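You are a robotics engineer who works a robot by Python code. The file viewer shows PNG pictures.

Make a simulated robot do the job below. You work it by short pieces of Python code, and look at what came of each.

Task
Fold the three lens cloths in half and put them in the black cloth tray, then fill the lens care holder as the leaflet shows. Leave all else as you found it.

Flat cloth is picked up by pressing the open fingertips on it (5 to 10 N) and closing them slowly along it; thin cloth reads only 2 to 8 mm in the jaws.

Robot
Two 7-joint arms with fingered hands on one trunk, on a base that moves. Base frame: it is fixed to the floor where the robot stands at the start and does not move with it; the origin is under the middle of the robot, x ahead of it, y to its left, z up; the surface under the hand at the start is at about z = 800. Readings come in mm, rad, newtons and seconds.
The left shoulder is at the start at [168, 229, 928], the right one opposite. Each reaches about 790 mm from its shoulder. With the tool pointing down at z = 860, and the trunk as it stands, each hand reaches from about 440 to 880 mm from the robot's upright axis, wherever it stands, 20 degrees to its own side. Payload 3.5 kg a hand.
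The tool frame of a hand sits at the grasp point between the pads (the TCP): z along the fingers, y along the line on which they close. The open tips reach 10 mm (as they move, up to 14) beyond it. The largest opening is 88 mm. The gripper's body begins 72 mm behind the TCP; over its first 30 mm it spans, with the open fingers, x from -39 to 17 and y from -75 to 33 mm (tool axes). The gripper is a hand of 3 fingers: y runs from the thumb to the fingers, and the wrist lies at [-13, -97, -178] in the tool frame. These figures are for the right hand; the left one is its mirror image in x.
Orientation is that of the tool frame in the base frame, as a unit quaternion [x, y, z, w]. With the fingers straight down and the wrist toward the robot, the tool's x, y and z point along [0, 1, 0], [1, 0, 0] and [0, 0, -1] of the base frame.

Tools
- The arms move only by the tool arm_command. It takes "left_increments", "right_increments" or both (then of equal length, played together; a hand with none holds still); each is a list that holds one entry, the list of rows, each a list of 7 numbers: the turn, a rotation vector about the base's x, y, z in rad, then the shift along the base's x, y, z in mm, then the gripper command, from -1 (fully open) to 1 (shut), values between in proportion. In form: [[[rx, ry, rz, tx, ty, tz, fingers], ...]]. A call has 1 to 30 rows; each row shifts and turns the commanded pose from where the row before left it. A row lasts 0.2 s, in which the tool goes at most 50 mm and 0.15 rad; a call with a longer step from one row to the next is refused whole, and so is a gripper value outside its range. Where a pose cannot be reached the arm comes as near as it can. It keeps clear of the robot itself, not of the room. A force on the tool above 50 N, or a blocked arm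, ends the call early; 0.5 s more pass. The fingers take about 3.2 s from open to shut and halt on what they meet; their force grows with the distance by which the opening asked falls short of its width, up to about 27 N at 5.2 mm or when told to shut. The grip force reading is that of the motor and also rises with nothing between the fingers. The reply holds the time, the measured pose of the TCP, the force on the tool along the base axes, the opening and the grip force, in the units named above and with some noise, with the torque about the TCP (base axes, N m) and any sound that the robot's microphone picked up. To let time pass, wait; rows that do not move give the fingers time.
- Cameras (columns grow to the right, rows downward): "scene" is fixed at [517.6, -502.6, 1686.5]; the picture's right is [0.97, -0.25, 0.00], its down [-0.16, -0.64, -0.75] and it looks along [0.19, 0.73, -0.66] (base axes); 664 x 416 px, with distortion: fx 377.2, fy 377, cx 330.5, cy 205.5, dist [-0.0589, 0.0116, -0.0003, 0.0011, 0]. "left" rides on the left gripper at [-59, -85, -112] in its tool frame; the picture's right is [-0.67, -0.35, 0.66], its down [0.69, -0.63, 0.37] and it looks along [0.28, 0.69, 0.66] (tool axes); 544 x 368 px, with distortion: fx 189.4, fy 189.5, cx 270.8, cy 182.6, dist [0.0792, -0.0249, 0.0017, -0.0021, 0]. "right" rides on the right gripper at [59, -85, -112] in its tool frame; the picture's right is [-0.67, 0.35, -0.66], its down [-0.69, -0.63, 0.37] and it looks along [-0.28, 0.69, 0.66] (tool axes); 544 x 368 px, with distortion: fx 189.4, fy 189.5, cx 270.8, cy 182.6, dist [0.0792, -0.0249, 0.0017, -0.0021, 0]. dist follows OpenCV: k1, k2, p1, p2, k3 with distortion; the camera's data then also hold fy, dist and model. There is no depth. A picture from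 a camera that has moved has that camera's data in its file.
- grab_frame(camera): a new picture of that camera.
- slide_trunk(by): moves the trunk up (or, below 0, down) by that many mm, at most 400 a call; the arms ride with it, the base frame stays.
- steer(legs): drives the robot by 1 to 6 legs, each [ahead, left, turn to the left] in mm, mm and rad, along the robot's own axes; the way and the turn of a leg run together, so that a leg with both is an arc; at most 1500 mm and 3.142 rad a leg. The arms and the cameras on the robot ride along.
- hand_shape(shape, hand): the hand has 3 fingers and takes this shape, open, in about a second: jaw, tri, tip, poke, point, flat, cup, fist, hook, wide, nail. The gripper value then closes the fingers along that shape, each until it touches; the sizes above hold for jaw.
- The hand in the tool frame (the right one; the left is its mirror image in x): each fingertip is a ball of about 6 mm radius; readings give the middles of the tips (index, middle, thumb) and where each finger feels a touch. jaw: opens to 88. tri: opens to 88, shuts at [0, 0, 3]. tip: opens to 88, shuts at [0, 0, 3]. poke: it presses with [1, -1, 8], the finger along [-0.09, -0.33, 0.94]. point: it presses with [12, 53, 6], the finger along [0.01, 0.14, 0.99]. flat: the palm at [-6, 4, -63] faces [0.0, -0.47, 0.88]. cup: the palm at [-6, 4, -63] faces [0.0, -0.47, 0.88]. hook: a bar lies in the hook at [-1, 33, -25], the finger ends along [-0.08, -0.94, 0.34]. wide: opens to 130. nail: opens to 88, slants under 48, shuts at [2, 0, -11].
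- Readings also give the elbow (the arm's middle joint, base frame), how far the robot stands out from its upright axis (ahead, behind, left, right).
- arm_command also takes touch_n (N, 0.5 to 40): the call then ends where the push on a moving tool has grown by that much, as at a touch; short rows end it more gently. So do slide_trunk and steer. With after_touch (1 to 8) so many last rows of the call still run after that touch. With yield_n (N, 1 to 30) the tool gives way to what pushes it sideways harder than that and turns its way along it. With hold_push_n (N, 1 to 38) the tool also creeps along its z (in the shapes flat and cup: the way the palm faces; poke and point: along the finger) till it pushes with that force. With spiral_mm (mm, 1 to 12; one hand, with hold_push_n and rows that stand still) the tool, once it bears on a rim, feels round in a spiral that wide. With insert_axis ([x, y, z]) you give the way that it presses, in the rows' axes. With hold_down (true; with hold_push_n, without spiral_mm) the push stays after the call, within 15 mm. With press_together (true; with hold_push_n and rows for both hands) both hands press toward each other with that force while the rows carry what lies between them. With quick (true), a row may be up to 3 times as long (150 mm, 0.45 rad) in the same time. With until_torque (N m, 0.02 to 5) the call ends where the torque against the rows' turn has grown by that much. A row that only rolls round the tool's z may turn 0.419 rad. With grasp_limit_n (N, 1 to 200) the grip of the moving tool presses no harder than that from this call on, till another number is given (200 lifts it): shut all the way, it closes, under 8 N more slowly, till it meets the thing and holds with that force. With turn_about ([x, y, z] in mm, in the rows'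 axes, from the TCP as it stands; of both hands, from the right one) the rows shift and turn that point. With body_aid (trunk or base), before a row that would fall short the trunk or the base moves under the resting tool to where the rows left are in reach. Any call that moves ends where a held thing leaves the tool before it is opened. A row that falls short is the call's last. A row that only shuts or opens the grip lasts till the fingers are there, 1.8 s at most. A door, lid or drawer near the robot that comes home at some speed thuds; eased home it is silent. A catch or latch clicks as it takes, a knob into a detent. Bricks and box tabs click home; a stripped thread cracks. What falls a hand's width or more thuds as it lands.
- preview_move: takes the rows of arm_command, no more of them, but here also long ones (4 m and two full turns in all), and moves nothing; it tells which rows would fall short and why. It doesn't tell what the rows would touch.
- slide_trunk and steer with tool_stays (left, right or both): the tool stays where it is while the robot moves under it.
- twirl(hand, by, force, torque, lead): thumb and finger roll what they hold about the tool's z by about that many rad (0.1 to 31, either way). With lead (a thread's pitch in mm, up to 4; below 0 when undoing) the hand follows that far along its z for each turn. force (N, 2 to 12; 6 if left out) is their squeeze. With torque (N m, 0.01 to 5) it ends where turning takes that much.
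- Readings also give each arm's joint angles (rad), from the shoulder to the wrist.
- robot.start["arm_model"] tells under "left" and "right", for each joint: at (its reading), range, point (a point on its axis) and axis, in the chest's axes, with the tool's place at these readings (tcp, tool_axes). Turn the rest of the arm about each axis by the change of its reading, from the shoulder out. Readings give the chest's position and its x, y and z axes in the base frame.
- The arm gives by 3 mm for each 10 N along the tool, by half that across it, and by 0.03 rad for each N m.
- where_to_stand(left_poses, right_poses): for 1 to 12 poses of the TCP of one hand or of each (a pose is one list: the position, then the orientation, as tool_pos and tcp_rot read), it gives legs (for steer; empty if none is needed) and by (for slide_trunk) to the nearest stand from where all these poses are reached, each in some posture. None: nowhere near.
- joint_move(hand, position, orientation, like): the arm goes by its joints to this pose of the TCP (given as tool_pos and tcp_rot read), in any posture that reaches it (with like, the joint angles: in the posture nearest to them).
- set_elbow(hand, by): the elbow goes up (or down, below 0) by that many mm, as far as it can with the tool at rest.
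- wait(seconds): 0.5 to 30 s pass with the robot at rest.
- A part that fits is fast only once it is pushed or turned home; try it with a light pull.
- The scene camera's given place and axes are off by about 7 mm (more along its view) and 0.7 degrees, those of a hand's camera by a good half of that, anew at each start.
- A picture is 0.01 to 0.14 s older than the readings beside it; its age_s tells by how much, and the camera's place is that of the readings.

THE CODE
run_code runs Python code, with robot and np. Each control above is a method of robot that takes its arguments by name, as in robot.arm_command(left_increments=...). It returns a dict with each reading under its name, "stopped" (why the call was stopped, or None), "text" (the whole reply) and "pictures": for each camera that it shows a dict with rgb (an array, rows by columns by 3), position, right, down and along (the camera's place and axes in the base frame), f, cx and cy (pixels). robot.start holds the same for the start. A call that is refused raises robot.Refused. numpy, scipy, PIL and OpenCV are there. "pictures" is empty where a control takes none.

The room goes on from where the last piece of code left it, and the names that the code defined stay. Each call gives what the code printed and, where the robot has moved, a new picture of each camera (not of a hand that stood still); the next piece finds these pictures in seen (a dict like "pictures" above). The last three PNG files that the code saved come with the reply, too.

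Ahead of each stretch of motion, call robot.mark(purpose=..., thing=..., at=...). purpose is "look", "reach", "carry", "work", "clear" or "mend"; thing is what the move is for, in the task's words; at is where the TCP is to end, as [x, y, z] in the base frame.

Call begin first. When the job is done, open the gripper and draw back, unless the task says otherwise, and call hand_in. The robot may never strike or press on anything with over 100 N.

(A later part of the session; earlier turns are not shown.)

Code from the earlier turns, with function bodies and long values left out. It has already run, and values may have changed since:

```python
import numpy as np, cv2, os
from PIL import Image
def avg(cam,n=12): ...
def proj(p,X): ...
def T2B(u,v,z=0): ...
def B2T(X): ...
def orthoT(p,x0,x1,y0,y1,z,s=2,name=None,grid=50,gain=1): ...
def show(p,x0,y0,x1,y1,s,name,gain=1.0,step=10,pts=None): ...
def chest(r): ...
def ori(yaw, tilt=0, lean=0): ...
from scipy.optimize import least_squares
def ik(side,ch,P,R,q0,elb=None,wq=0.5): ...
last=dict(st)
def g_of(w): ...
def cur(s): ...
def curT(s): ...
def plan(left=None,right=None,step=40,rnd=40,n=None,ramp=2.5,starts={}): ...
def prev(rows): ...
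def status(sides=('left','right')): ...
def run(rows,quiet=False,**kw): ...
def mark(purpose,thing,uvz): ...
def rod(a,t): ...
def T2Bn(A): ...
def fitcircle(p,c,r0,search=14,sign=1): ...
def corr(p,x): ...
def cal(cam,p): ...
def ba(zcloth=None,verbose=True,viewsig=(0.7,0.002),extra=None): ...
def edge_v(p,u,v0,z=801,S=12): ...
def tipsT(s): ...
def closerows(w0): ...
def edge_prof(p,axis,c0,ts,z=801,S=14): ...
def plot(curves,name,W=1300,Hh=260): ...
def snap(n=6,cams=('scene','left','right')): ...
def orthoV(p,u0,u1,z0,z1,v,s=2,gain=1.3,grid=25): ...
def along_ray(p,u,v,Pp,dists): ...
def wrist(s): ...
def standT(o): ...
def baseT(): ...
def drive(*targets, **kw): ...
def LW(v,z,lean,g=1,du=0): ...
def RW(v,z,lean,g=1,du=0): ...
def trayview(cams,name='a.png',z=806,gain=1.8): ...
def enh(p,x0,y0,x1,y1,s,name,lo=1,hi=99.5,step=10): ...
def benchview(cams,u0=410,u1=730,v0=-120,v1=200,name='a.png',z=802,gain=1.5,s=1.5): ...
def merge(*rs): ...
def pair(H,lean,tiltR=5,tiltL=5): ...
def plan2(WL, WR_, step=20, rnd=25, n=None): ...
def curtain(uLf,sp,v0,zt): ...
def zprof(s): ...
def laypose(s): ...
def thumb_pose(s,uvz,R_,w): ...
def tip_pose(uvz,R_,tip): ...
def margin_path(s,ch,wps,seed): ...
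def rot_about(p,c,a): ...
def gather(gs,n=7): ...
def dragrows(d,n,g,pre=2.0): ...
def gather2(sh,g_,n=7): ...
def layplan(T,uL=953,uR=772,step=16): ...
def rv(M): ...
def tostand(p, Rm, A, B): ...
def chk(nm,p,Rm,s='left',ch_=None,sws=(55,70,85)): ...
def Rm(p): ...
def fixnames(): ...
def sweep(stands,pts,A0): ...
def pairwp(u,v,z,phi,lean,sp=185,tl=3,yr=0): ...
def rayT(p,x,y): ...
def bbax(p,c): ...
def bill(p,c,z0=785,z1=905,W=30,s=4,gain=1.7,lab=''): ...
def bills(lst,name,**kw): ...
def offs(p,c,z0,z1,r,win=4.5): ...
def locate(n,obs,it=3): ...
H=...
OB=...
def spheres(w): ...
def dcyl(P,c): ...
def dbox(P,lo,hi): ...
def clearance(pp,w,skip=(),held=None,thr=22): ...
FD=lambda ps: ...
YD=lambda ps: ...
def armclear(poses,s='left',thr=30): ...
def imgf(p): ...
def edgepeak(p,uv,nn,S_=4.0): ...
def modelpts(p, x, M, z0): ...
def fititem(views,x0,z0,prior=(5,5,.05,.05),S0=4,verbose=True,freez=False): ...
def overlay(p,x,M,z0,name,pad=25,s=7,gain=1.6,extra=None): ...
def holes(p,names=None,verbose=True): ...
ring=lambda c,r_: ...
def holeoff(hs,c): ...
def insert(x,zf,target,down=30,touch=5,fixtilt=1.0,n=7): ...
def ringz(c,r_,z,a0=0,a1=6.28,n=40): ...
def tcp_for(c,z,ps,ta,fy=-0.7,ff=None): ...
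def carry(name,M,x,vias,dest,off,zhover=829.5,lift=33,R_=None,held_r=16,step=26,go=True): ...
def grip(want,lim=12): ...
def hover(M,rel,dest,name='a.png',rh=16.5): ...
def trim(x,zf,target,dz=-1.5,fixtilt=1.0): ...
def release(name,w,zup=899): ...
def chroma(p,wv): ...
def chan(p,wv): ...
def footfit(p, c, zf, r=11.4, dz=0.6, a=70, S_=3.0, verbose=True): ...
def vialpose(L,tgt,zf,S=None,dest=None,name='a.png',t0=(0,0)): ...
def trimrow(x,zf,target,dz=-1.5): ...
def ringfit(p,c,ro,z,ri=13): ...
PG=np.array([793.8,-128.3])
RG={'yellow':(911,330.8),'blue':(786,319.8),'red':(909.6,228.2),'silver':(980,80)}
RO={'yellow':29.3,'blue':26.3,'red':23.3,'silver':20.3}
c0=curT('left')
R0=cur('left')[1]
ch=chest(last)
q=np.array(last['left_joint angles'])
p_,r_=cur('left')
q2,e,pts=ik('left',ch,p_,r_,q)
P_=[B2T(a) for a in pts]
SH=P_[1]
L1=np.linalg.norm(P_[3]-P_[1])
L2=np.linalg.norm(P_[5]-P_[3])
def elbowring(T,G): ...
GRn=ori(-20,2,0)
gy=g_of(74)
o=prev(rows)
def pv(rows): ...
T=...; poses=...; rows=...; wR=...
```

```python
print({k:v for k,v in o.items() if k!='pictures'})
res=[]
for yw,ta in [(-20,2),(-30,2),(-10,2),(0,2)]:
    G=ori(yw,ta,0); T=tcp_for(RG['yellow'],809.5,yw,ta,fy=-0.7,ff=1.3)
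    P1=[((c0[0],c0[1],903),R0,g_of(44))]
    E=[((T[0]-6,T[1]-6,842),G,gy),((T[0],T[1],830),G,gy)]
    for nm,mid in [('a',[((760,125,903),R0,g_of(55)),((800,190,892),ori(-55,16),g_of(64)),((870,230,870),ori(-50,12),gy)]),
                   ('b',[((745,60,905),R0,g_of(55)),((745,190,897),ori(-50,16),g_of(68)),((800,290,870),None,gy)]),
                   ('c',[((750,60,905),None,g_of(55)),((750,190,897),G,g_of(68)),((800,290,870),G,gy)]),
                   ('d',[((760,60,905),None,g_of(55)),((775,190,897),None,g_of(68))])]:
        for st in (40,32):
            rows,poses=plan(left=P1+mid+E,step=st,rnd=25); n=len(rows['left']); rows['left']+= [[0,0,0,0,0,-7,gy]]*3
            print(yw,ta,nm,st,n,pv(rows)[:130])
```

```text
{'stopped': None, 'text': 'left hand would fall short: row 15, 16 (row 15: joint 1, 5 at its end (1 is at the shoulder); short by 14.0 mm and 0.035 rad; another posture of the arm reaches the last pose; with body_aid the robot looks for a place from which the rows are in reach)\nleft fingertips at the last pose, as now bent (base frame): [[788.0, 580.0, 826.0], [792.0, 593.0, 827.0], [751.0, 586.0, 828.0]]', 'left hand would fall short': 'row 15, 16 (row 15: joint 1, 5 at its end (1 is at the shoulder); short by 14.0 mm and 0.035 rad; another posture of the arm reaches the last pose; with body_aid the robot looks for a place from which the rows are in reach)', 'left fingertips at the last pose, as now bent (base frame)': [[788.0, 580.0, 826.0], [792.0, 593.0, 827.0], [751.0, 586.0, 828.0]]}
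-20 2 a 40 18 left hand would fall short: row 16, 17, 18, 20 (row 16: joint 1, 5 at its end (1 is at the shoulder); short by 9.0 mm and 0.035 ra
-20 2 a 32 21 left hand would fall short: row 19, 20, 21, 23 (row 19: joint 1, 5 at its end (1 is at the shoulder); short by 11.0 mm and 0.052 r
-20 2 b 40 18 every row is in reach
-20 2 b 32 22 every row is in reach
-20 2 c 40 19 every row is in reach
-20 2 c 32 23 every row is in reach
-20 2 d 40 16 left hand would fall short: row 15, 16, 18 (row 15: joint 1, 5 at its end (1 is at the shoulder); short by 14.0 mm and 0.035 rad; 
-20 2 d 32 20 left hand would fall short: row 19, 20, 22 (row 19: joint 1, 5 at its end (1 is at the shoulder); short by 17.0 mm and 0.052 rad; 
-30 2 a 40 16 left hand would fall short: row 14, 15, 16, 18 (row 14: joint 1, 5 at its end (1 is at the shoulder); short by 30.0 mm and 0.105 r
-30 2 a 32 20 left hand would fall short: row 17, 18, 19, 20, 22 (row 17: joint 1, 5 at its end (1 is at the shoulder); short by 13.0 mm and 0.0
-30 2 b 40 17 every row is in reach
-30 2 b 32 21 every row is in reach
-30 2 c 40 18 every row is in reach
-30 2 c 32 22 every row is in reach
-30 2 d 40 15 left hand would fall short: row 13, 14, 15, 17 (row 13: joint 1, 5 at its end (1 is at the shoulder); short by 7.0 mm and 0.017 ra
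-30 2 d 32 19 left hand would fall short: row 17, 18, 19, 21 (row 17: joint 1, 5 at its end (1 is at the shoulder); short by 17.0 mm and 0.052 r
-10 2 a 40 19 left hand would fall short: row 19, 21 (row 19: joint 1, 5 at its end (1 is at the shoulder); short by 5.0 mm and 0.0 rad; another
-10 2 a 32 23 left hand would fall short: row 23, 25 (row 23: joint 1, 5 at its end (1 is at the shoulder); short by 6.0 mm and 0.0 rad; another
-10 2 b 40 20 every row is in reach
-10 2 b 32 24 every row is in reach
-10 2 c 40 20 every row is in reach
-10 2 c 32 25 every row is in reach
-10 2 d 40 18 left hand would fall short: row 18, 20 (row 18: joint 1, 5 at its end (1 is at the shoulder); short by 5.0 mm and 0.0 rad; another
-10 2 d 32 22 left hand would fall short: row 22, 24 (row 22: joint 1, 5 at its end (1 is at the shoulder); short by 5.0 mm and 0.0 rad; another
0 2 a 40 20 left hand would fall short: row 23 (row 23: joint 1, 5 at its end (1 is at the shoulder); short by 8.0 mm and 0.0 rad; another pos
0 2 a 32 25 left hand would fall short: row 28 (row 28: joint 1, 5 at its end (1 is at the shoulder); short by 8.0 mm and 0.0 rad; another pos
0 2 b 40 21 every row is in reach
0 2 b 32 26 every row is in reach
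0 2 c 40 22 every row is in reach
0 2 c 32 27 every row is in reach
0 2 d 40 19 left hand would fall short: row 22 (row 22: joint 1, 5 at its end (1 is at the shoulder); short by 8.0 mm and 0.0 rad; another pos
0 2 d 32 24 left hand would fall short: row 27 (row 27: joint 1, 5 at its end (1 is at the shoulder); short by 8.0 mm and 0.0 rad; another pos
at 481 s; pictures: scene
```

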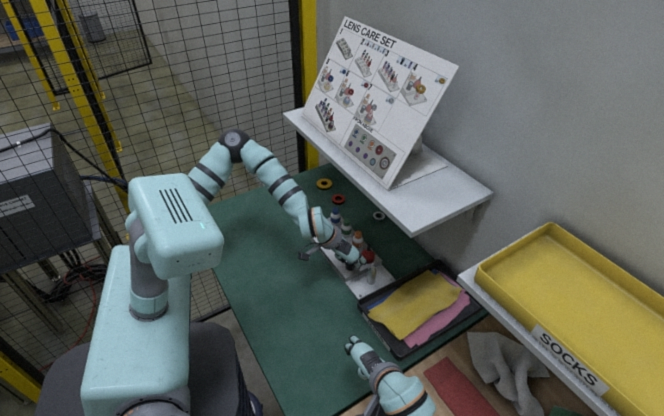

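```python
GRn=ori(-20,2,0); T=tcp_for(RG['yellow'],809.5,-20,2,fy=-0.7,ff=1.3); gy=g_of(74)
wR=[((c0[0],c0[1],903),R0,g_of(44)),((745,60,905),R0,g_of(55)),((745,190,897),ori(-50,16),g_of(68)),((800,290,870),None,gy),((T[0]-6,T[1]-6,842),GRn,gy),((T[0],T[1],830),GRn,gy)]
rows,poses=plan(left=wR,step=40,rnd=25); o=prev(rows); clearance(poses['left'][:3],44,skip=('loupe',)); clearance(poses['left'][3:],62,skip=('loupe',))
if 'every row' in o['text']:
    release('loupe',44,903)
    mark('reach','yellow ring',T)
    r=run(rows)
    S,L=snap(8,('scene','left')); hL14=L
    for z in (810,811): print(z,[(np.round(o[0][:2],1).tolist(),round(float(o[1]),1),round(o[2],2)) if o else None for o in ringfit(L,RG['yellow'],29.3,z)])
    c=RG['yellow']; orthoT(L,c[0]-50,c[0]+50,c[1]-50,c[1]+50,810.8,s=6,grid=10,gain=1.8,name='a.png'); print(tipsT('left'))
```

```text
preview: 18 rows every row is in reach
left fingertips at the last pose, as now bent (base frame): [[788.0, 580.0, 826.0], [791.0, 594.0, 827.0], [751.0, 586.0, 828.0]]
clear: {'peg': (13, 'fing', 0)}
clear: {'vA': (20, 'tip', 1), 'vB': (19, 'tip', 2), 'vC': (16, 'tip', 4), 'ryellow': (11, 'tip', 14)}
   >> left joints allow a turn about the tool's z of: [0.698, -0.349] | stops so far: 1
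open 43.2
   >> left joints allow a turn about the tool's z of: [0.349, -2.094] | stops so far: 1
t 487.6 stopped None base [158. -90.] -17.6 chest [244.5, -37.3, 1024.4]
  left [910.6 329.8 829.8] F [ 1.6  1.2 -1.2] w 72.5 gf 0.0 elbow [533. 337. 999.] q [ 0.84  1.47 -0.38  0.97  2.   -1.19 -0.11]
810 [([912.4, 330.2], 13.3, np.float64(1.0)), ([912.4, 330.3], 29.3, np.float64(0.71))]
811 [([911.7, 330.0], 13.1, np.float64(1.0)), ([911.7, 330.0], 29.1, np.float64(0.71))]
[[948.58712705 310.36280656 826.66655191]
 [954.1672018  323.54625482 826.94843408]
 [869.57199905 345.24605281 828.47173302]]
at 488 s; pictures: scene, left, a.png
```

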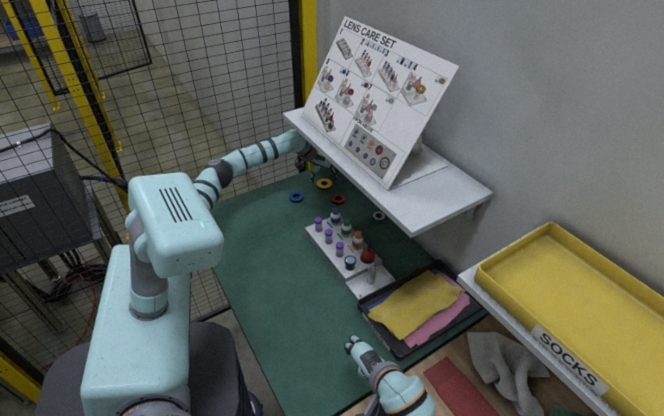

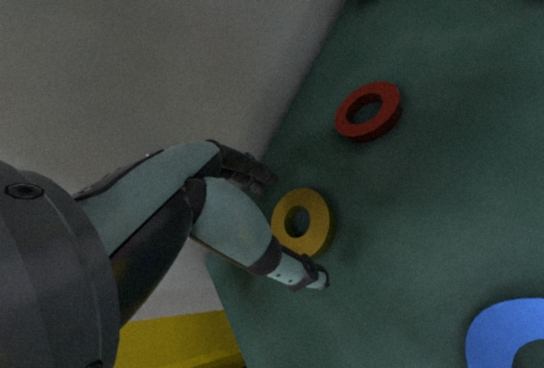

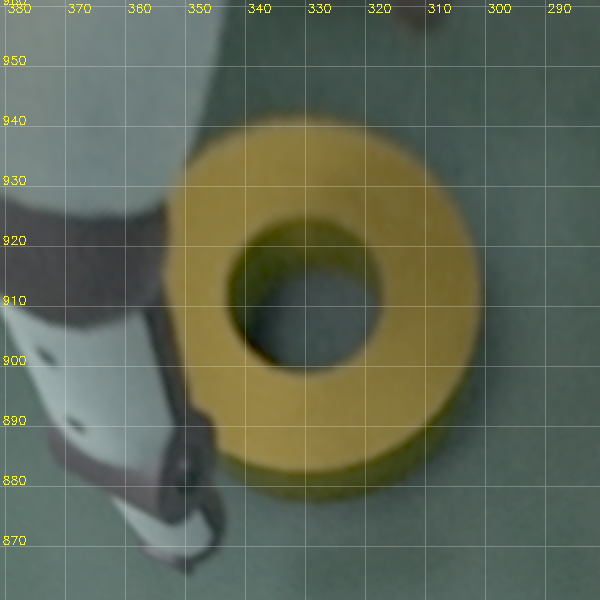

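```python
GRn=ori(-20,2,1.2); c0=curT('left'); T=(911.6,329.0,809.0)
mark('reach','yellow ring',T)
rows,poses=plan(left=[((T[0],T[1],822),GRn,gy),(T,GRn,gy)],step=9,rnd=4); prev(rows)
r=run(rows,touch_n=5); print(tipsT('left'))
r=grip(curT('left'),lim=12); print(tipsT('left')); status(['left'])
S,L=snap(8,('scene','left'))
for z in (810.8,): print(z,[(np.round(o[0][:2],1).tolist(),round(float(o[1]),1),round(o[2],2)) if o else None for o in ringfit(L,RG['yellow'],29.3,z)])
c=RG['yellow']; orthoT(L,c[0]-50,c[0]+50,c[1]-50,c[1]+50,810.8,s=6,grid=10,gain=1.8,name='a.png')
```

```text
preview: 4 rows every row is in reach
left fingertips at the last pose, as now bent (base frame): [[816.0, 578.0, 807.0], [817.0, 592.0, 807.0], [729.0, 587.0, 806.0]]
   >> left joints allow a turn about the tool's z of: [0.349, -2.094] | stops so far: 1
t 488.9 stopped None base [158. -90.] -17.6 chest [244.4, -37.4, 1024.4]
  left [911.6 328.6 809.1] F [0.9 1.8 1.4] w 72.5 gf 0.1 elbow [529. 338. 989.] q [ 0.79  1.45 -0.37  0.98  1.99 -1.12 -0.14]
[[949.63830812 309.13807581 806.92411683]
 [955.19805594 322.32959046 807.22931439]
 [870.56828658 343.94326401 806.78069998]]
   >> left joints allow a turn about the tool's z of: [0.349, -2.094] | stops so far: 1
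grip at [910.6 328.4 810.1] w 51.5 gf 12.3 [[-5.3, 28.7, 4.3], [10.2, 30.0, 3.2], [0.5, -35.0, 2.8]] touch [[-4.5, 25.2, 4.1], [7.7, 26.0, 2.9], [-0.8, -33.6, 4.9]]
[[935.89483879 313.64345739 806.08445429]
 [942.39419178 327.72105273 807.7366407 ]
 [878.01700865 340.9067697  806.75421512]]
t 490.4 stopped None base [158. -90.] -17.6 chest [243.7, -37.8, 1024.5]
  left [910.6 328.4 810.1] F [-1.5  1.9  3.2] w 51.5 gf 12.3 elbow [530. 338. 989.] q [ 0.79  1.45 -0.37  0.98  1.99 -1.12 -0.14]
810.8 [([907.8, 331.3], 13.1, np.float64(0.98)), ([907.8, 331.2], 29.1, np.float64(0.54))]
at 490 s; pictures: scene, left, a.png
```

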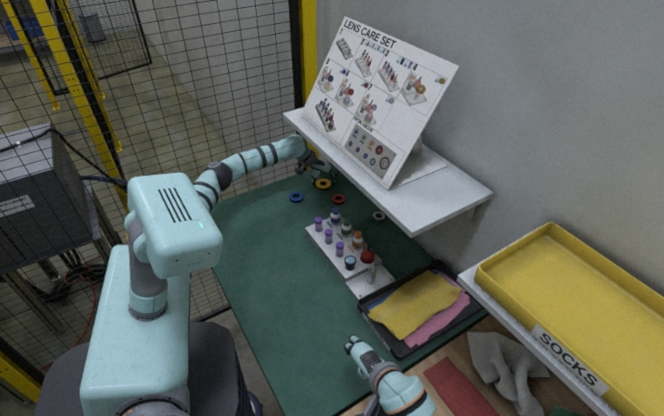

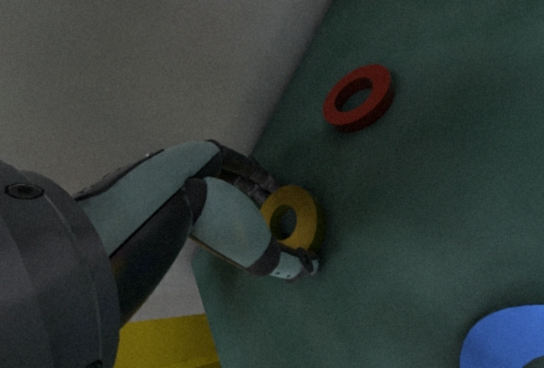

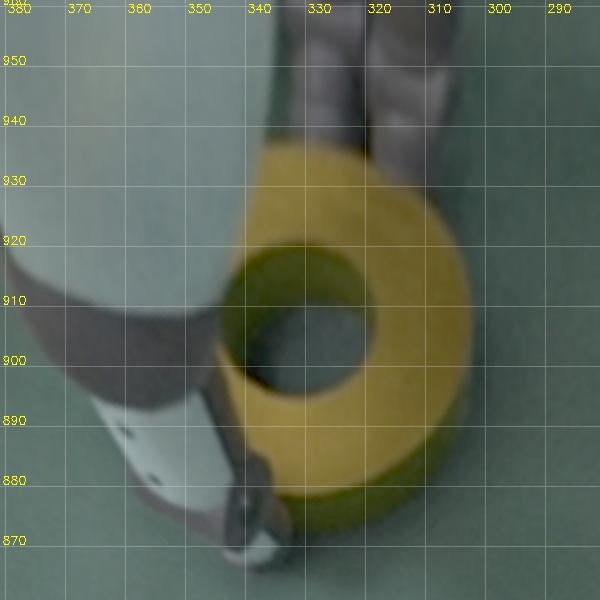

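```python
c0=curT('left'); rel=np.array([907.8-c0[0],331.3-c0[1]]); tg=PG-rel; print(rel,tg)
R0=cur('left')[1]
for nm,mid in [('a',[((800,215,885),None,1),((768,130,906),None,1),((766,-60,906),None,1)]),
               ('b',[((800,240,880),None,1),((758,150,904),None,1),((756,-60,904),None,1)]),
               ('c',[((830,215,885),None,1),((785,130,910),None,1),((778,-60,910),None,1)])]:
    for st in (44,36):
        w2=[((c0[0],c0[1],836),R0,1)]+mid+[((tg[0],tg[1],900),R0,1),((tg[0],tg[1],884),R0,1)]
        rows,poses=plan(left=w2,step=st,rnd=22); n=len(rows['left']); rr={'left':rows['left']+[[0,0,0,0,0,-16.5,1.0]]*4}
        print(nm,st,n,pv(rr))
    clearance(poses['left'],58,skip=('ryellow',),held=(29.3,10,rel[0],rel[1]))
```

```text
[-2.84052398  2.94719266] [ 796.64052398 -131.24719266]
a 44 15 every row is in reach
a 36 18 every row is in reach
clear: {'blue': (13, 'tip', 7), 'green': (16, 'tip', 10), 'orange': (17, 'tip', 12), 'peg': (15, 'tip', 17), 'nozzle': (18, 'tip', 14), 'held-peg': (-40, 874, 17)}
b 44 16 every row is in reach
b 36 19 every row is in reach
clear: {'blue': (19, 'tip', 9), 'green': (21, 'tip', 11), 'peg': (15, 'tip', 18), 'held-peg': (-40, 874, 18)}
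c 44 15 every row is in reach
c 36 18 every row is in reach
clear: {'blue': (11, 'tip', 7), 'green': (18, 'tip', 10), 'orange': (18, 'tip', 11), 'peg': (15, 'tip', 17), 'nozzle': (12, 'tip', 13), 'shelf': (17, 'wrist', 5), 'held-peg': (-40, 874, 17), 'held-nozzle': (14, 897, 14)}
at 490 s; pictures: scene
```

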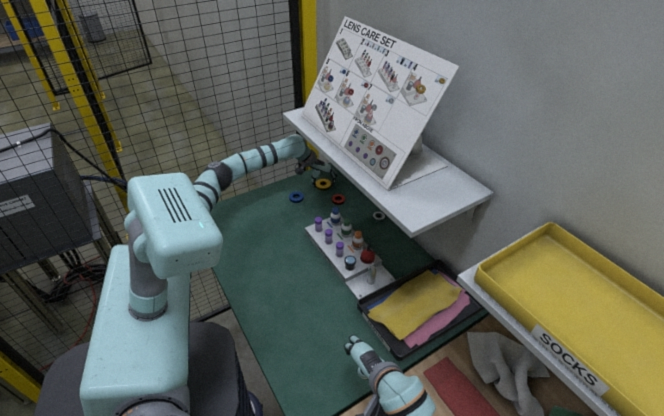

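```python
def ringpts(x,r,dz,a):
    n=np.array([x[3],x[4],1.]); n/=np.linalg.norm(n); e1=np.cross([0,1,0.],n); e1/=np.linalg.norm(e1); e2=np.cross(n,e1)
    return np.array(x[:3])+dz*n+r*(np.cos(a)[:,None]*e1+np.sin(a)[:,None]*e2)
def ringpose(p,x0,ro,ri=13.05,zsig=1.0,S0=3.5,name=None,col=None,verbose=True,gain=1.6,extra=None):
    # x: centre of the top face (u,v,z), slopes of its normal
    x=np.array(x0,float); xp=x.copy(); a=np.linspace(0,2*np.pi,60,endpoint=False); im=imgf(p).mean(-1)
    for it in range(5):
        obs=[]
        for r_ in (ri,ro):
            P=ringpts(x,r_,0,a); uv=proj(p,T2Bn(P)); nn=proj(p,T2Bn(ringpts(x,r_,0,a+0.01)))-uv; nn=np.stack([nn[:,1],-nn[:,0]],1); nn/=np.linalg.norm(nn,axis=1,keepdims=True)
            off,gm=edgepeak(p,uv,nn,S0 if it==0 else 2.0); obs.append((uv+off[:,None]*nn,nn,np.clip(gm/4,0,1)*(gm>1.0)))
        def f(y): return np.concatenate([((proj(p,T2Bn(ringpts(y,r_,0,a)))-o[0])*o[1]).sum(1)*o[2] for r_,o in zip((ri,ro),obs)]+[(y-xp)/np.array([8,8,zsig,.2,.2])*0.5])
        s=least_squares(f,x,loss='cauchy',f_scale=0.3,x_scale=[1,1,1,.03,.03]); x=s.x
    if verbose: print('ring top',np.round(x[:3],2),'tilt deg',np.round(np.degrees(x[3:]),1),'inliers',[int(((np.abs(s.fun[60*j:60*j+60])<0.4)&(obs[j][2]>0)).sum()) for j in (0,1)])
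    if name:
        uv=np.vstack([proj(p,T2Bn(ringpts(x,r_,0,a))) for r_ in (ri,ro)]); x0_,y0_=np.maximum(uv.min(0)-22,0).astype(int); x1_,y1_=(uv.max(0)+[45,22]).astype(int); s_=8
        I=show(p,x0_,y0_,x1_,y1_,s_,None,gain,pts=extra)
        for u_,v_ in uv: cv2.circle(I,(int(round((u_-x0_+.5)*s_)),int(round((v_-y0_+.5)*s_))),2,(0,255,0),-1)
        Image.fromarray(I).save(name)
    return x
x0=ringpose(L,(907.8,331.3,810.8,0,0),29.2,zsig=3)
w2=[((c0[0],c0[1],836),R0,1),((803,220,885),None,1),((766,135,907),None,1),((764,-60,907),None,1),((tg[0],tg[1],902),R0,1),((tg[0],tg[1],886),R0,1)]
rows,poses=plan(left=w2,step=40,rnd=22); print(pv({'left':rows['left']+[[0,0,0,0,0,-16.5,1.0]]*4})); print(np.round([B2T(p) for p,_ in poses['left'][:4]]))
mark('carry','yellow ring',(tg[0],tg[1],818))
r=run({'left':rows['left'][:2]}); rest={'left':rows['left'][2:]}
S,L=snap(6,('scene','left')); c1=curT('left')
x1=ringpose(L,np.r_[x0[:3]+c1-c0,0,0],29.2,zsig=3,name='a.png'); print(np.round(x1[:3]-c1,2),last['left_fingertips'],last.get('left_touch'))
```

```text
ring top [907.46 331.24 811.22] tilt deg [ 0.5 -0.6] inliers [54, 43]
every row is in reach
[[911. 328. 822.]
 [902. 319. 840.]
 [876. 294. 852.]
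 [851. 268. 863.]]
   >> left joints allow a turn about the tool's z of: [0.524, -2.269] | stops so far: 1
t 491.3 stopped None base [158. -90.] -17.6 chest [244.0, -37.5, 1024.4]
  left [902.8 319.4 838.9] F [ 0.7  1.7 -2.4] w 51.7 gf 11.7 elbow [ 520.  347. 1008.] q [ 0.76  1.52 -0.35  1.09  2.01 -1.13 -0.05]
ring top [900.73 322.31 839.26] tilt deg [-0.8 -0.9] inliers [54, 40]
[-2.08  2.94  0.36] [[-5.7, 29.1, 3.4], [9.6, 29.4, 3.4], [0.5, -33.6, 3.1]] [[-5.4, 24.6, 2.9], [9.2, 25.8, 3.0], [0.3, -29.9, 2.6]]
at 491 s; pictures: scene, left, a.png
```

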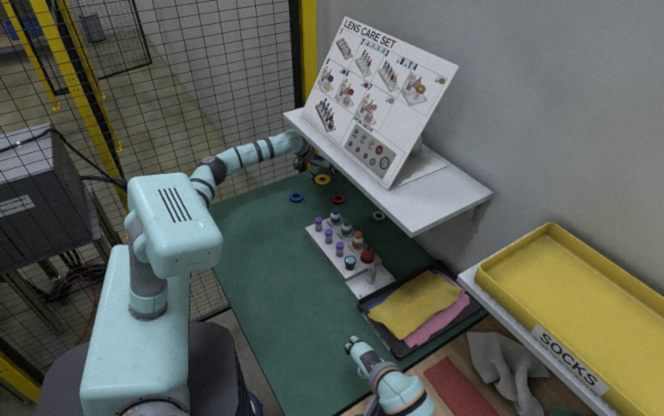

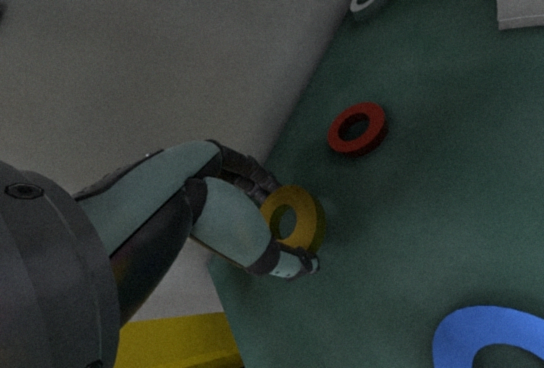

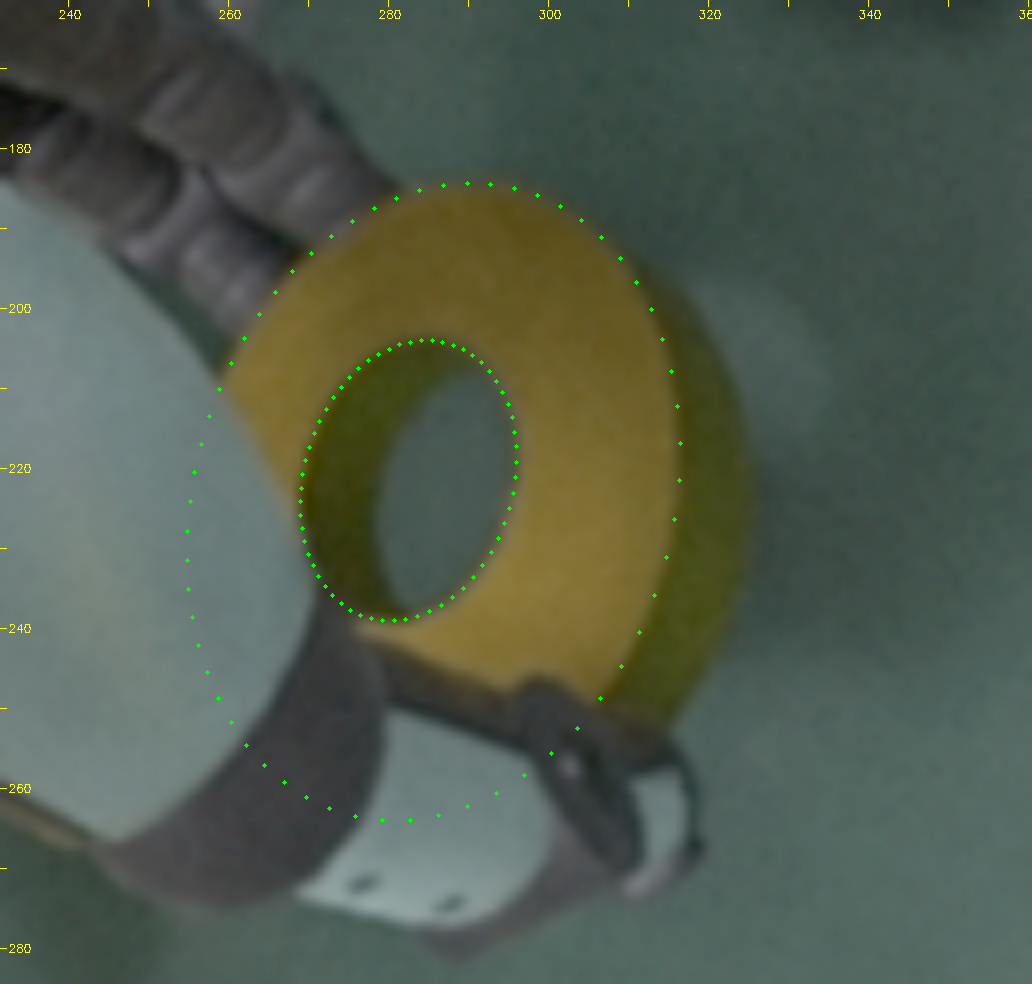

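```python
rel3=x1[:3]-c1; tg=PG-rel3[:2]
w2=[((803,220,885),None,1),((766,135,907),None,1),((764,-60,907),None,1),((tg[0],tg[1],902),R0,1),((tg[0],tg[1],886),R0,1)]
rows,poses=plan(left=w2,step=40,rnd=22); t_=pv({'left':rows['left']+[[0,0,0,0,0,-16.5,1.0]]*4}); print(t_); clearance(poses['left'],58,skip=('ryellow',),held=(29.3,10,rel[0],rel[1]))
MP=[('side',12.2,12,44)]
def pegsee(L,S,x,name='a.png'):
    xp=fititem([(L,[('side',12.2,14,46)],1)],(PG[0],PG[1],0,0),807,prior=(1,1,.0001,.0001),S0=2.5)
    e,d=bbax(L,PG); print('peg lateral (camera)',round((xp[:2]-PG)@e[:2],2),'ring lateral',round((x[:2]-PG)@e[:2],2),'e',np.round(e[:2],2))
    return xp
if 'every row' in t_:
    r=run(rows)
    S,L=snap(8,('scene','left')); c1=curT('left'); hL15=L
    ex=np.vstack([ringz(PG,6.3,871.5,n=16),ringz(PG,12.2,859,n=24),ringz(PG,12.2,807,n=24)])
    x1=ringpose(L,np.r_[c1+rel3,0,0],29.2,zsig=1,name='a.png',extra=ex,gain=1.2); print(np.round(x1[:3]-c1,2),last['left_fingertips'],last.get('left_touch'))
    xp=pegsee(L,S,x1)
```

```text
every row is in reach
clear: {'blue': (15, 'tip', 6), 'green': (19, 'tip', 8), 'orange': (18, 'tip', 10), 'peg': (16, 'tip', 15), 'nozzle': (18, 'tip', 12), 'held-peg': (-40, 876, 15)}
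   >> left joints allow a turn about the tool's z of: [2.269, -1.745] | stops so far: 1
t 495.7 stopped None base [158. -90.] -17.6 chest [245.8, -38.7, 1023.0]
  left [ 795.8 -132.4  886.2] F [ 0.5  0.5 -0.6] w 49.4 gf 11.7 elbow [636. 173. 970.] q [ 1.41  0.92 -0.73  1.84  1.5  -1.96  1.6 ]
ring top [ 793.32 -129.93  887.35] tilt deg [ 0.4 -0. ] inliers [23, 30]
[-2.49  2.52  1.15] [[-5.7, 29.1, 3.4], [10.0, 29.6, 3.0], [1.0, -34.4, 2.1]] [[-5.4, 26.2, 3.1], [7.8, 26.9, 2.7], [0.0, -30.4, 2.0]]
foot [ 789.56 -128.09] tilt deg [-0.  0.] dz -0.0 [[(-0.16, 4)]]
peg lateral (camera) -1.49 ring lateral 1.41 e [ 0.3  -0.95]
at 496 s; pictures: scene, left, a.png
```

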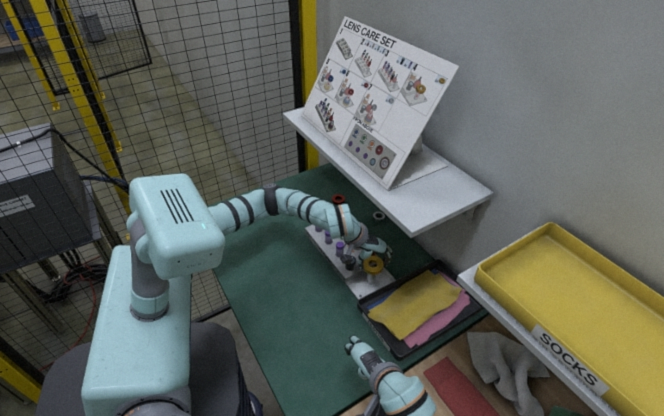

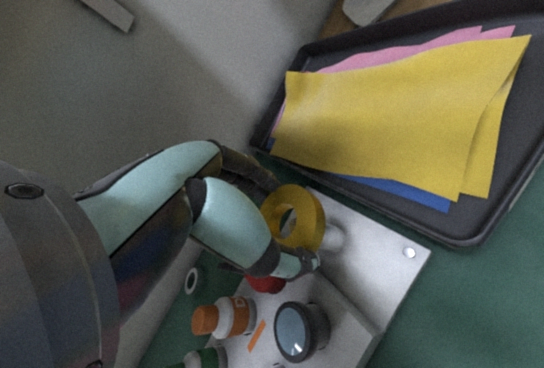

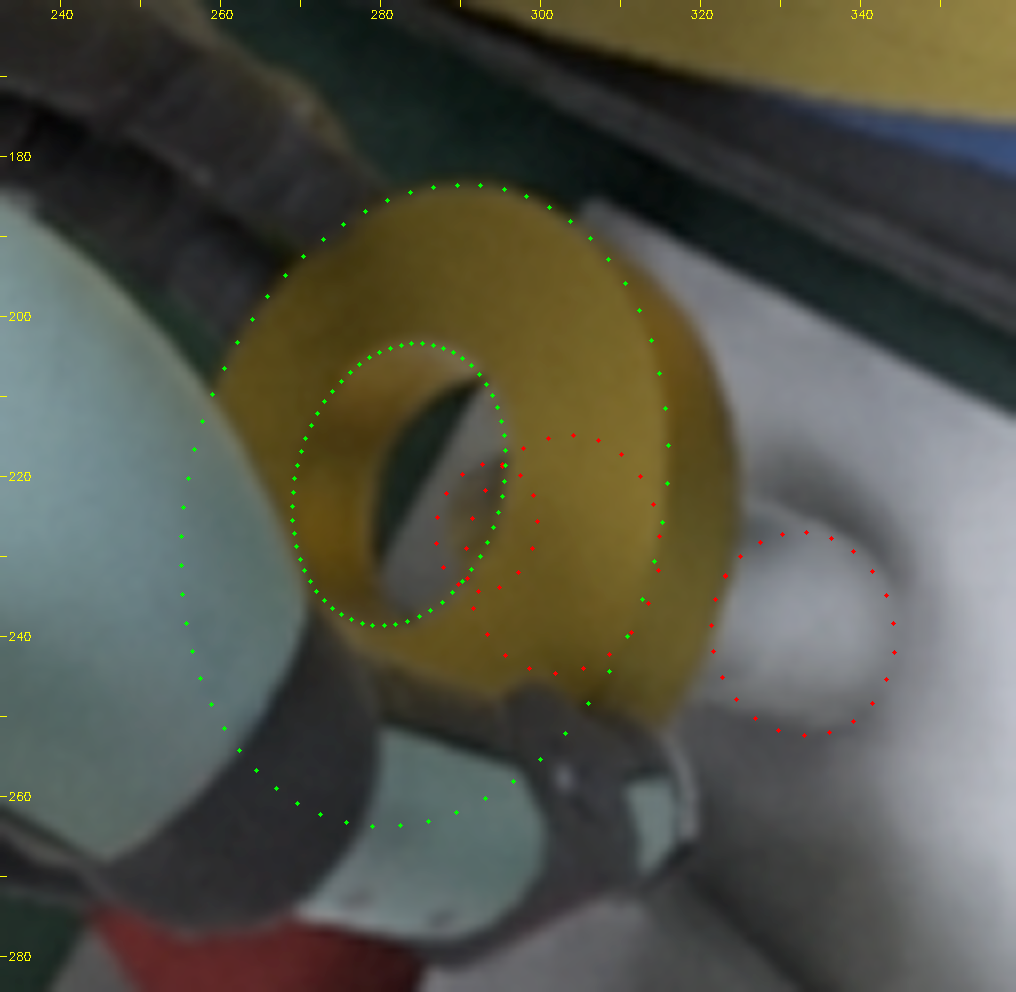

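```python
o=fitcircle(L,(764,-64,856.5),13.05,search=4,sign=-1); print('lens',np.round(o[0][:2]-np.array(H['loupe']),2),round(o[1],2),o[2])
im1=orthoT(L,PG[0]-25,PG[0]+25,PG[1]-25,PG[1]+25,807.3,s=10,grid=0,gain=0.8); cv2.circle(im1,(250,250),122,(255,0,0),1)
Sx=cal('scene',avg('scene',16)[0])
os_=fitcircle(Sx,(794,-128,887),29.2,search=4,sign=-1); print('scene ring',os_ and (np.round(os_[0],1),os_[1:]))
im2=orthoT(Sx,PG[0]-50,PG[0]+50,PG[1]-50,PG[1]+50,887,s=5,grid=0,gain=1.3)
for r_ in (13,29.2): cv2.circle(im2,(250-int(1.4*5),250-int(0.5*5)),int(r_*5),(255,0,0),1)
Image.fromarray(np.hstack([im1,im2])).save('a.png')
```

```text
lens [-1.45 -2.33] 13.04 0.9583333333333334
scene ring (array([ 794.9, -126.9,  887. ]), (np.float64(28.744248701106645), np.float64(0.4166666666666667), np.float32(0.9821735)))
at 496 s; pictures: a.png
```

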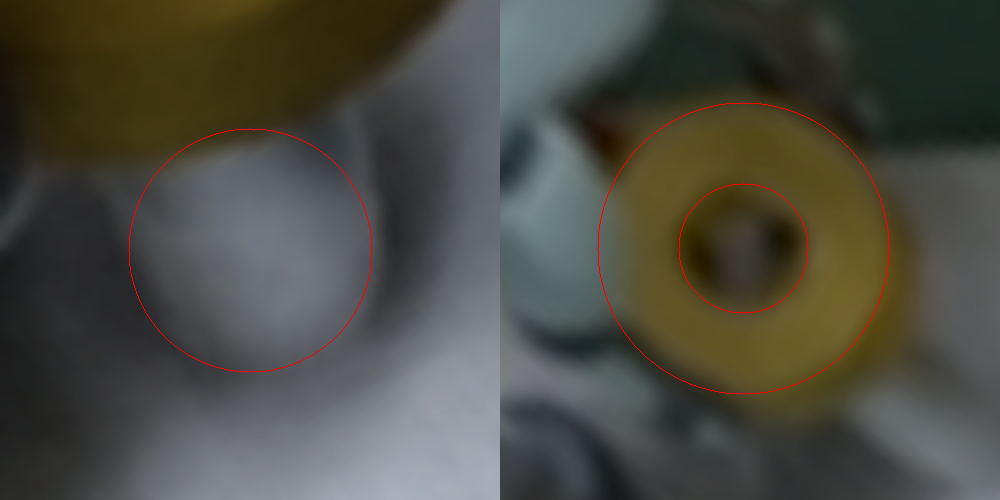

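```python
d=T2B(0.1,0.8,-6)
rows={'left':[[0,0,0]+[float(a) for a in d]+[1.0]]+[[0,0,0,0,0,-6,1.0]]*4}
r=run(rows,touch_n=5)
S,L=snap(6,('scene','left')); c2=curT('left')
x2=ringpose(L,np.r_[x1[:3]+c2-c1,0,0],29.2,zsig=1,name='a.png',extra=ex,gain=1.2); print(np.round(x2[:3]-c2,2),last['left_fingertips'],last.get('left_touch'))
print(pv({'left':[[0,0,0,0,0,-6.5,1.0]]*6}))
```

```text
>> left joints allow a turn about the tool's z of: [2.269, -1.047] | stops so far: 1
t 498.0 stopped None base [158. -90.] -17.6 chest [245.7, -38.6, 1023.0]
  left [ 796.4 -130.5  856. ] F [ 0.8  0.3 -1. ] w 49.2 gf 11.5 elbow [631. 177. 953.] q [ 1.34  0.91 -0.74  1.85  1.41 -1.89  1.57]
ring top [ 794.21 -127.44  856.98] tilt deg [0.3 0. ] inliers [17, 27]
[-2.2   3.1   0.98] [[-5.7, 29.1, 3.4], [10.0, 29.6, 3.0], [1.0, -34.4, 2.1]] [[-5.3, 25.2, 2.4], [7.7, 27.6, 3.2], [-0.2, -30.1, 2.3]]
every row is in reach
at 498 s; pictures: scene, left, a.png
```

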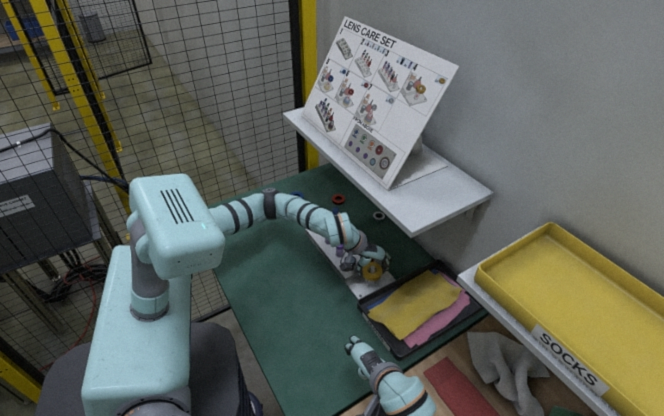

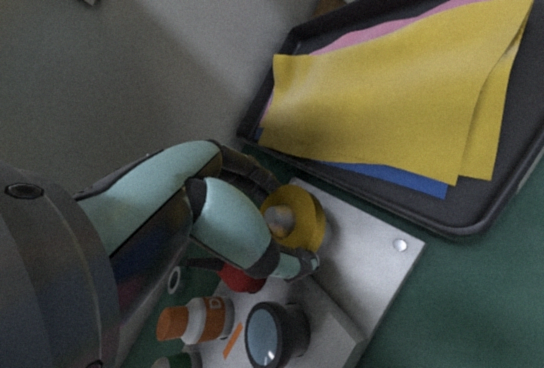

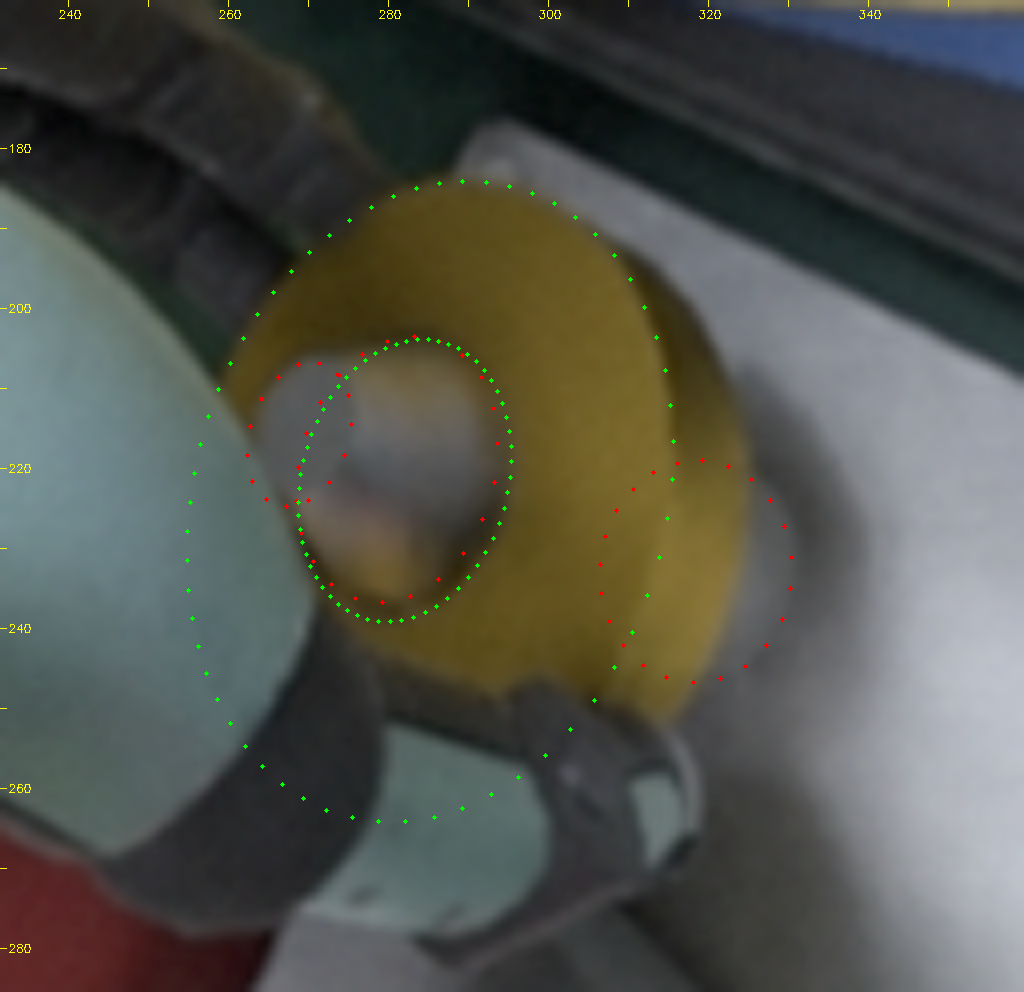

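```python
d=T2B(-0.3,-0.4,-6.4)
rows={'left':[[0,0,0]+[float(a) for a in d]+[1.0]]+[[0,0,0,0,0,-6.4,1.0]]*5}
r=run(rows,touch_n=5)
S,L=snap(6,('scene','left')); c3=curT('left')
x3=ringpose(L,np.r_[x2[:3]+c3-c2,0,0],29.2,zsig=1,name='a.png',gain=1.2); print(np.round(x3[:3]-c3,2),last['left_fingertips'],last.get('left_touch')); print(tipsT('left'))
# next: the blue ring
def reachplan(n,yw,ta,wopen,wrel,zup=903,mids=None,le=1.2,zh=829,st=40):
    c0=curT('left'); R0=cur('left')[1]; G=ori(yw,ta,le); T=tcp_for(RG[n],809.6,yw,ta,fy=-0.5,ff=1.5); g1=g_of(wopen)
    w=[((c0[0],c0[1],zup-10),R0,g_of(wrel))]+[(m[0],m[1],g1) for m in mids]+[((T[0],T[1],zh+12),G,g1),((T[0],T[1],zh),G,g1)]
    rows,poses=plan(left=w,step=st,rnd=22); t_=pv({'left':rows['left']+[[0,0,0,0,0,(809.6-zh)/2,g1]]*2}); print(len(rows['left']),t_)
    clearance(poses['left'],max(wopen,wrel),skip=('r'+n,))
    return rows,T,G,'every row' in t_
OB['ryellow']=[794.3,-126.9,0.1,808]
rows,Tb,Gb,ok=reachplan('blue',-20,2,68,68,mids=[((762,-70,905),None),((760,135,905),None),((770,260,872),None)])
```

```text
>> left joints allow a turn about the tool's z of: [2.618, -0.873] | stops so far: 1
t 499.9 stopped None base [158. -90.] -17.6 chest [245.7, -38.5, 1023.0]
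  left [ 796.2 -130.8  818.1] F [ 0.8  1.8 -0.1] w 49.7 gf 11.5 elbow [625. 179. 931.] q [ 1.27  0.88 -0.77  1.84  1.3  -1.82  1.55]
ring top [ 797.82 -128.31  816.08] tilt deg [-5.8 -6.4] inliers [31, 20]
[ 1.59  2.48 -2.02] [[-5.9, 28.9, 4.2], [9.2, 30.1, 3.2], [0.3, -34.4, 2.0]] [[-5.2, 25.4, 2.2], [7.9, 27.2, 3.6], [0.6, -29.8, 3.2]]
[[ 821.49308699 -146.06249216  814.08707708]
 [ 827.72877239 -132.30683337  815.61942136]
 [ 764.03418952 -118.74589463  815.65187757]]
16 every row is in reach
clear: {'blue': (16, 'tip', 9), 'green': (16, 'tip', 7), 'orange': (18, 'tip', 5), 'peg': (7, 'thb', 0), 'nozzle': (15, 'tip', 4), 'holder': (19, 'tip', 0), 'tray': (12, 'tip', 0)}
at 500 s; pictures: scene, left, a.png
```

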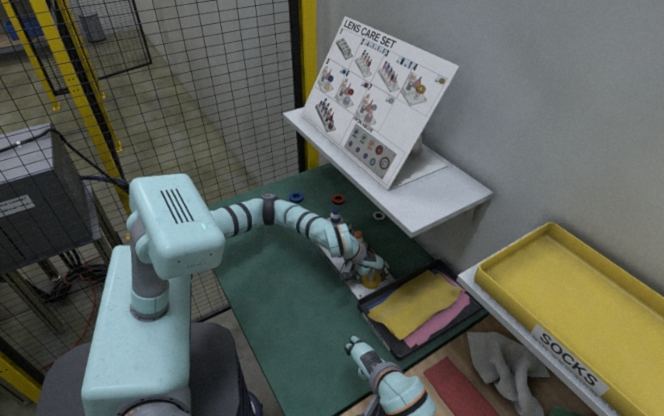

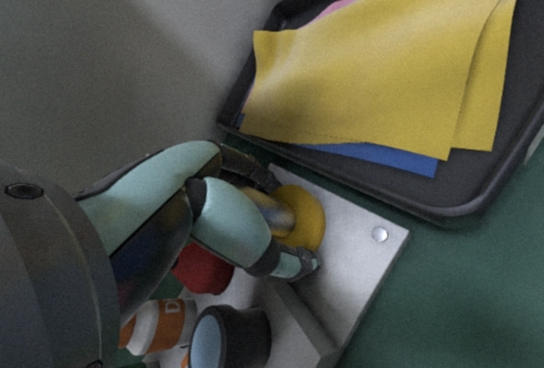

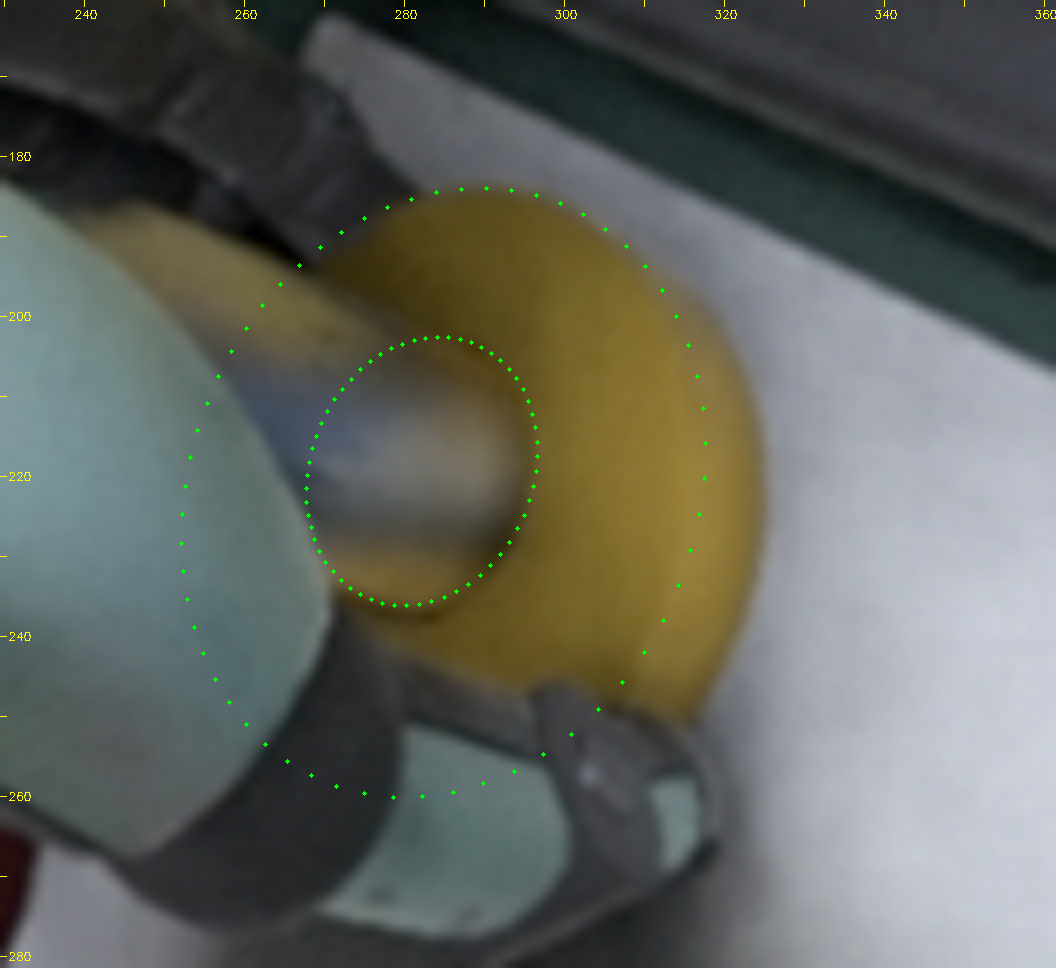

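```python
def reachplan(n,yw,ta,wopen,wrel,zup=898,mids=None,le=1.2,zh=829,st=40):
    c0=curT('left'); R0=cur('left')[1]; G=ori(yw,ta,le); T=tcp_for(RG[n],809.6,yw,ta,fy=-0.5,ff=1.5); g1=g_of(wopen)
    w=[((c0[0],c0[1],zup),R0,g_of(wrel))]+[(m[0],m[1],g1) for m in mids]+[((T[0],T[1],zh+12),G,g1),((T[0],T[1],zh),G,g1)]
    rows,poses=plan(left=w,step=st,rnd=20); t_=pv({'left':rows['left']+[[0,0,0,0,0,(809.6-zh)/2,g1]]*2}); print(len(rows['left']),t_)
    _,pf=plan(left=w,step=8,rnd=20); pf=[a for a in pf['left'] if np.linalg.norm(B2T(a[0])-c0)>25]; clearance(pf,max(wopen,wrel),skip=('r'+n,))
    return rows,T,G,'every row' in t_
rows,Tb,Gb,ok=reachplan('blue',-20,2,68,68,mids=[((760,-70,906),None),((758,135,906),None),((770,260,872),None)])
def seering(n,name='a.png'):
    S,L=snap(8,('scene','left')); c=RG[n]
    x=ringpose(L,(c[0],c[1],810.9,0,0),RO[n],zsig=0.05,name=name,gain=1.8); tp=tipsT('left'); m=((tp[0]+tp[1])/2+tp[2])/2
    print('tips',np.round(tp,1).tolist(),'mid',np.round(m,1),'ring - mid',np.round(x[:2]-m[:2],1)); return S,L,x,m
if ok:
    release('yellow ring',68,898)
    mark('reach','blue ring',Tb)
    r=run(rows)
    S,L,x0,m=seering('blue'); hL16=L
```

```text
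17 every row is in reach
clear: {'blue': (17, 'tip', 40), 'green': (18, 'tip', 32), 'orange': (17, 'tip', 24), 'peg': (14, 'th', 0), 'nozzle': (17, 'tip', 16), 'tray': (19, 'tip', 0)}
   >> left joints allow a turn about the tool's z of: [2.618, -0.873] | stops so far: 1
open 67.3
   >> left joints allow a turn about the tool's z of: [1.571, -1.92] | stops so far: 1
t 505.8 stopped None base [158. -90.] -17.6 chest [244.4, -37.4, 1023.4]
  left [786.1 318.2 828.6] F [ 1.4  0.9 -0.8] w 69.0 gf 0.1 elbow [417. 383. 921.] q [ 0.04  1.22  0.62  1.66  1.74 -1.48  0.26]
ring top [786.32 318.25 810.9 ] tilt deg [ 0.6 -0.1] inliers [53, 43]
tips [[821.6, 299.3, 825.8], [826.9, 313.4, 825.6], [746.7, 332.6, 824.8]] mid [785.5 319.5 825.2] ring - mid [ 0.8 -1.2]
at 506 s; pictures: scene, left, a.png
```

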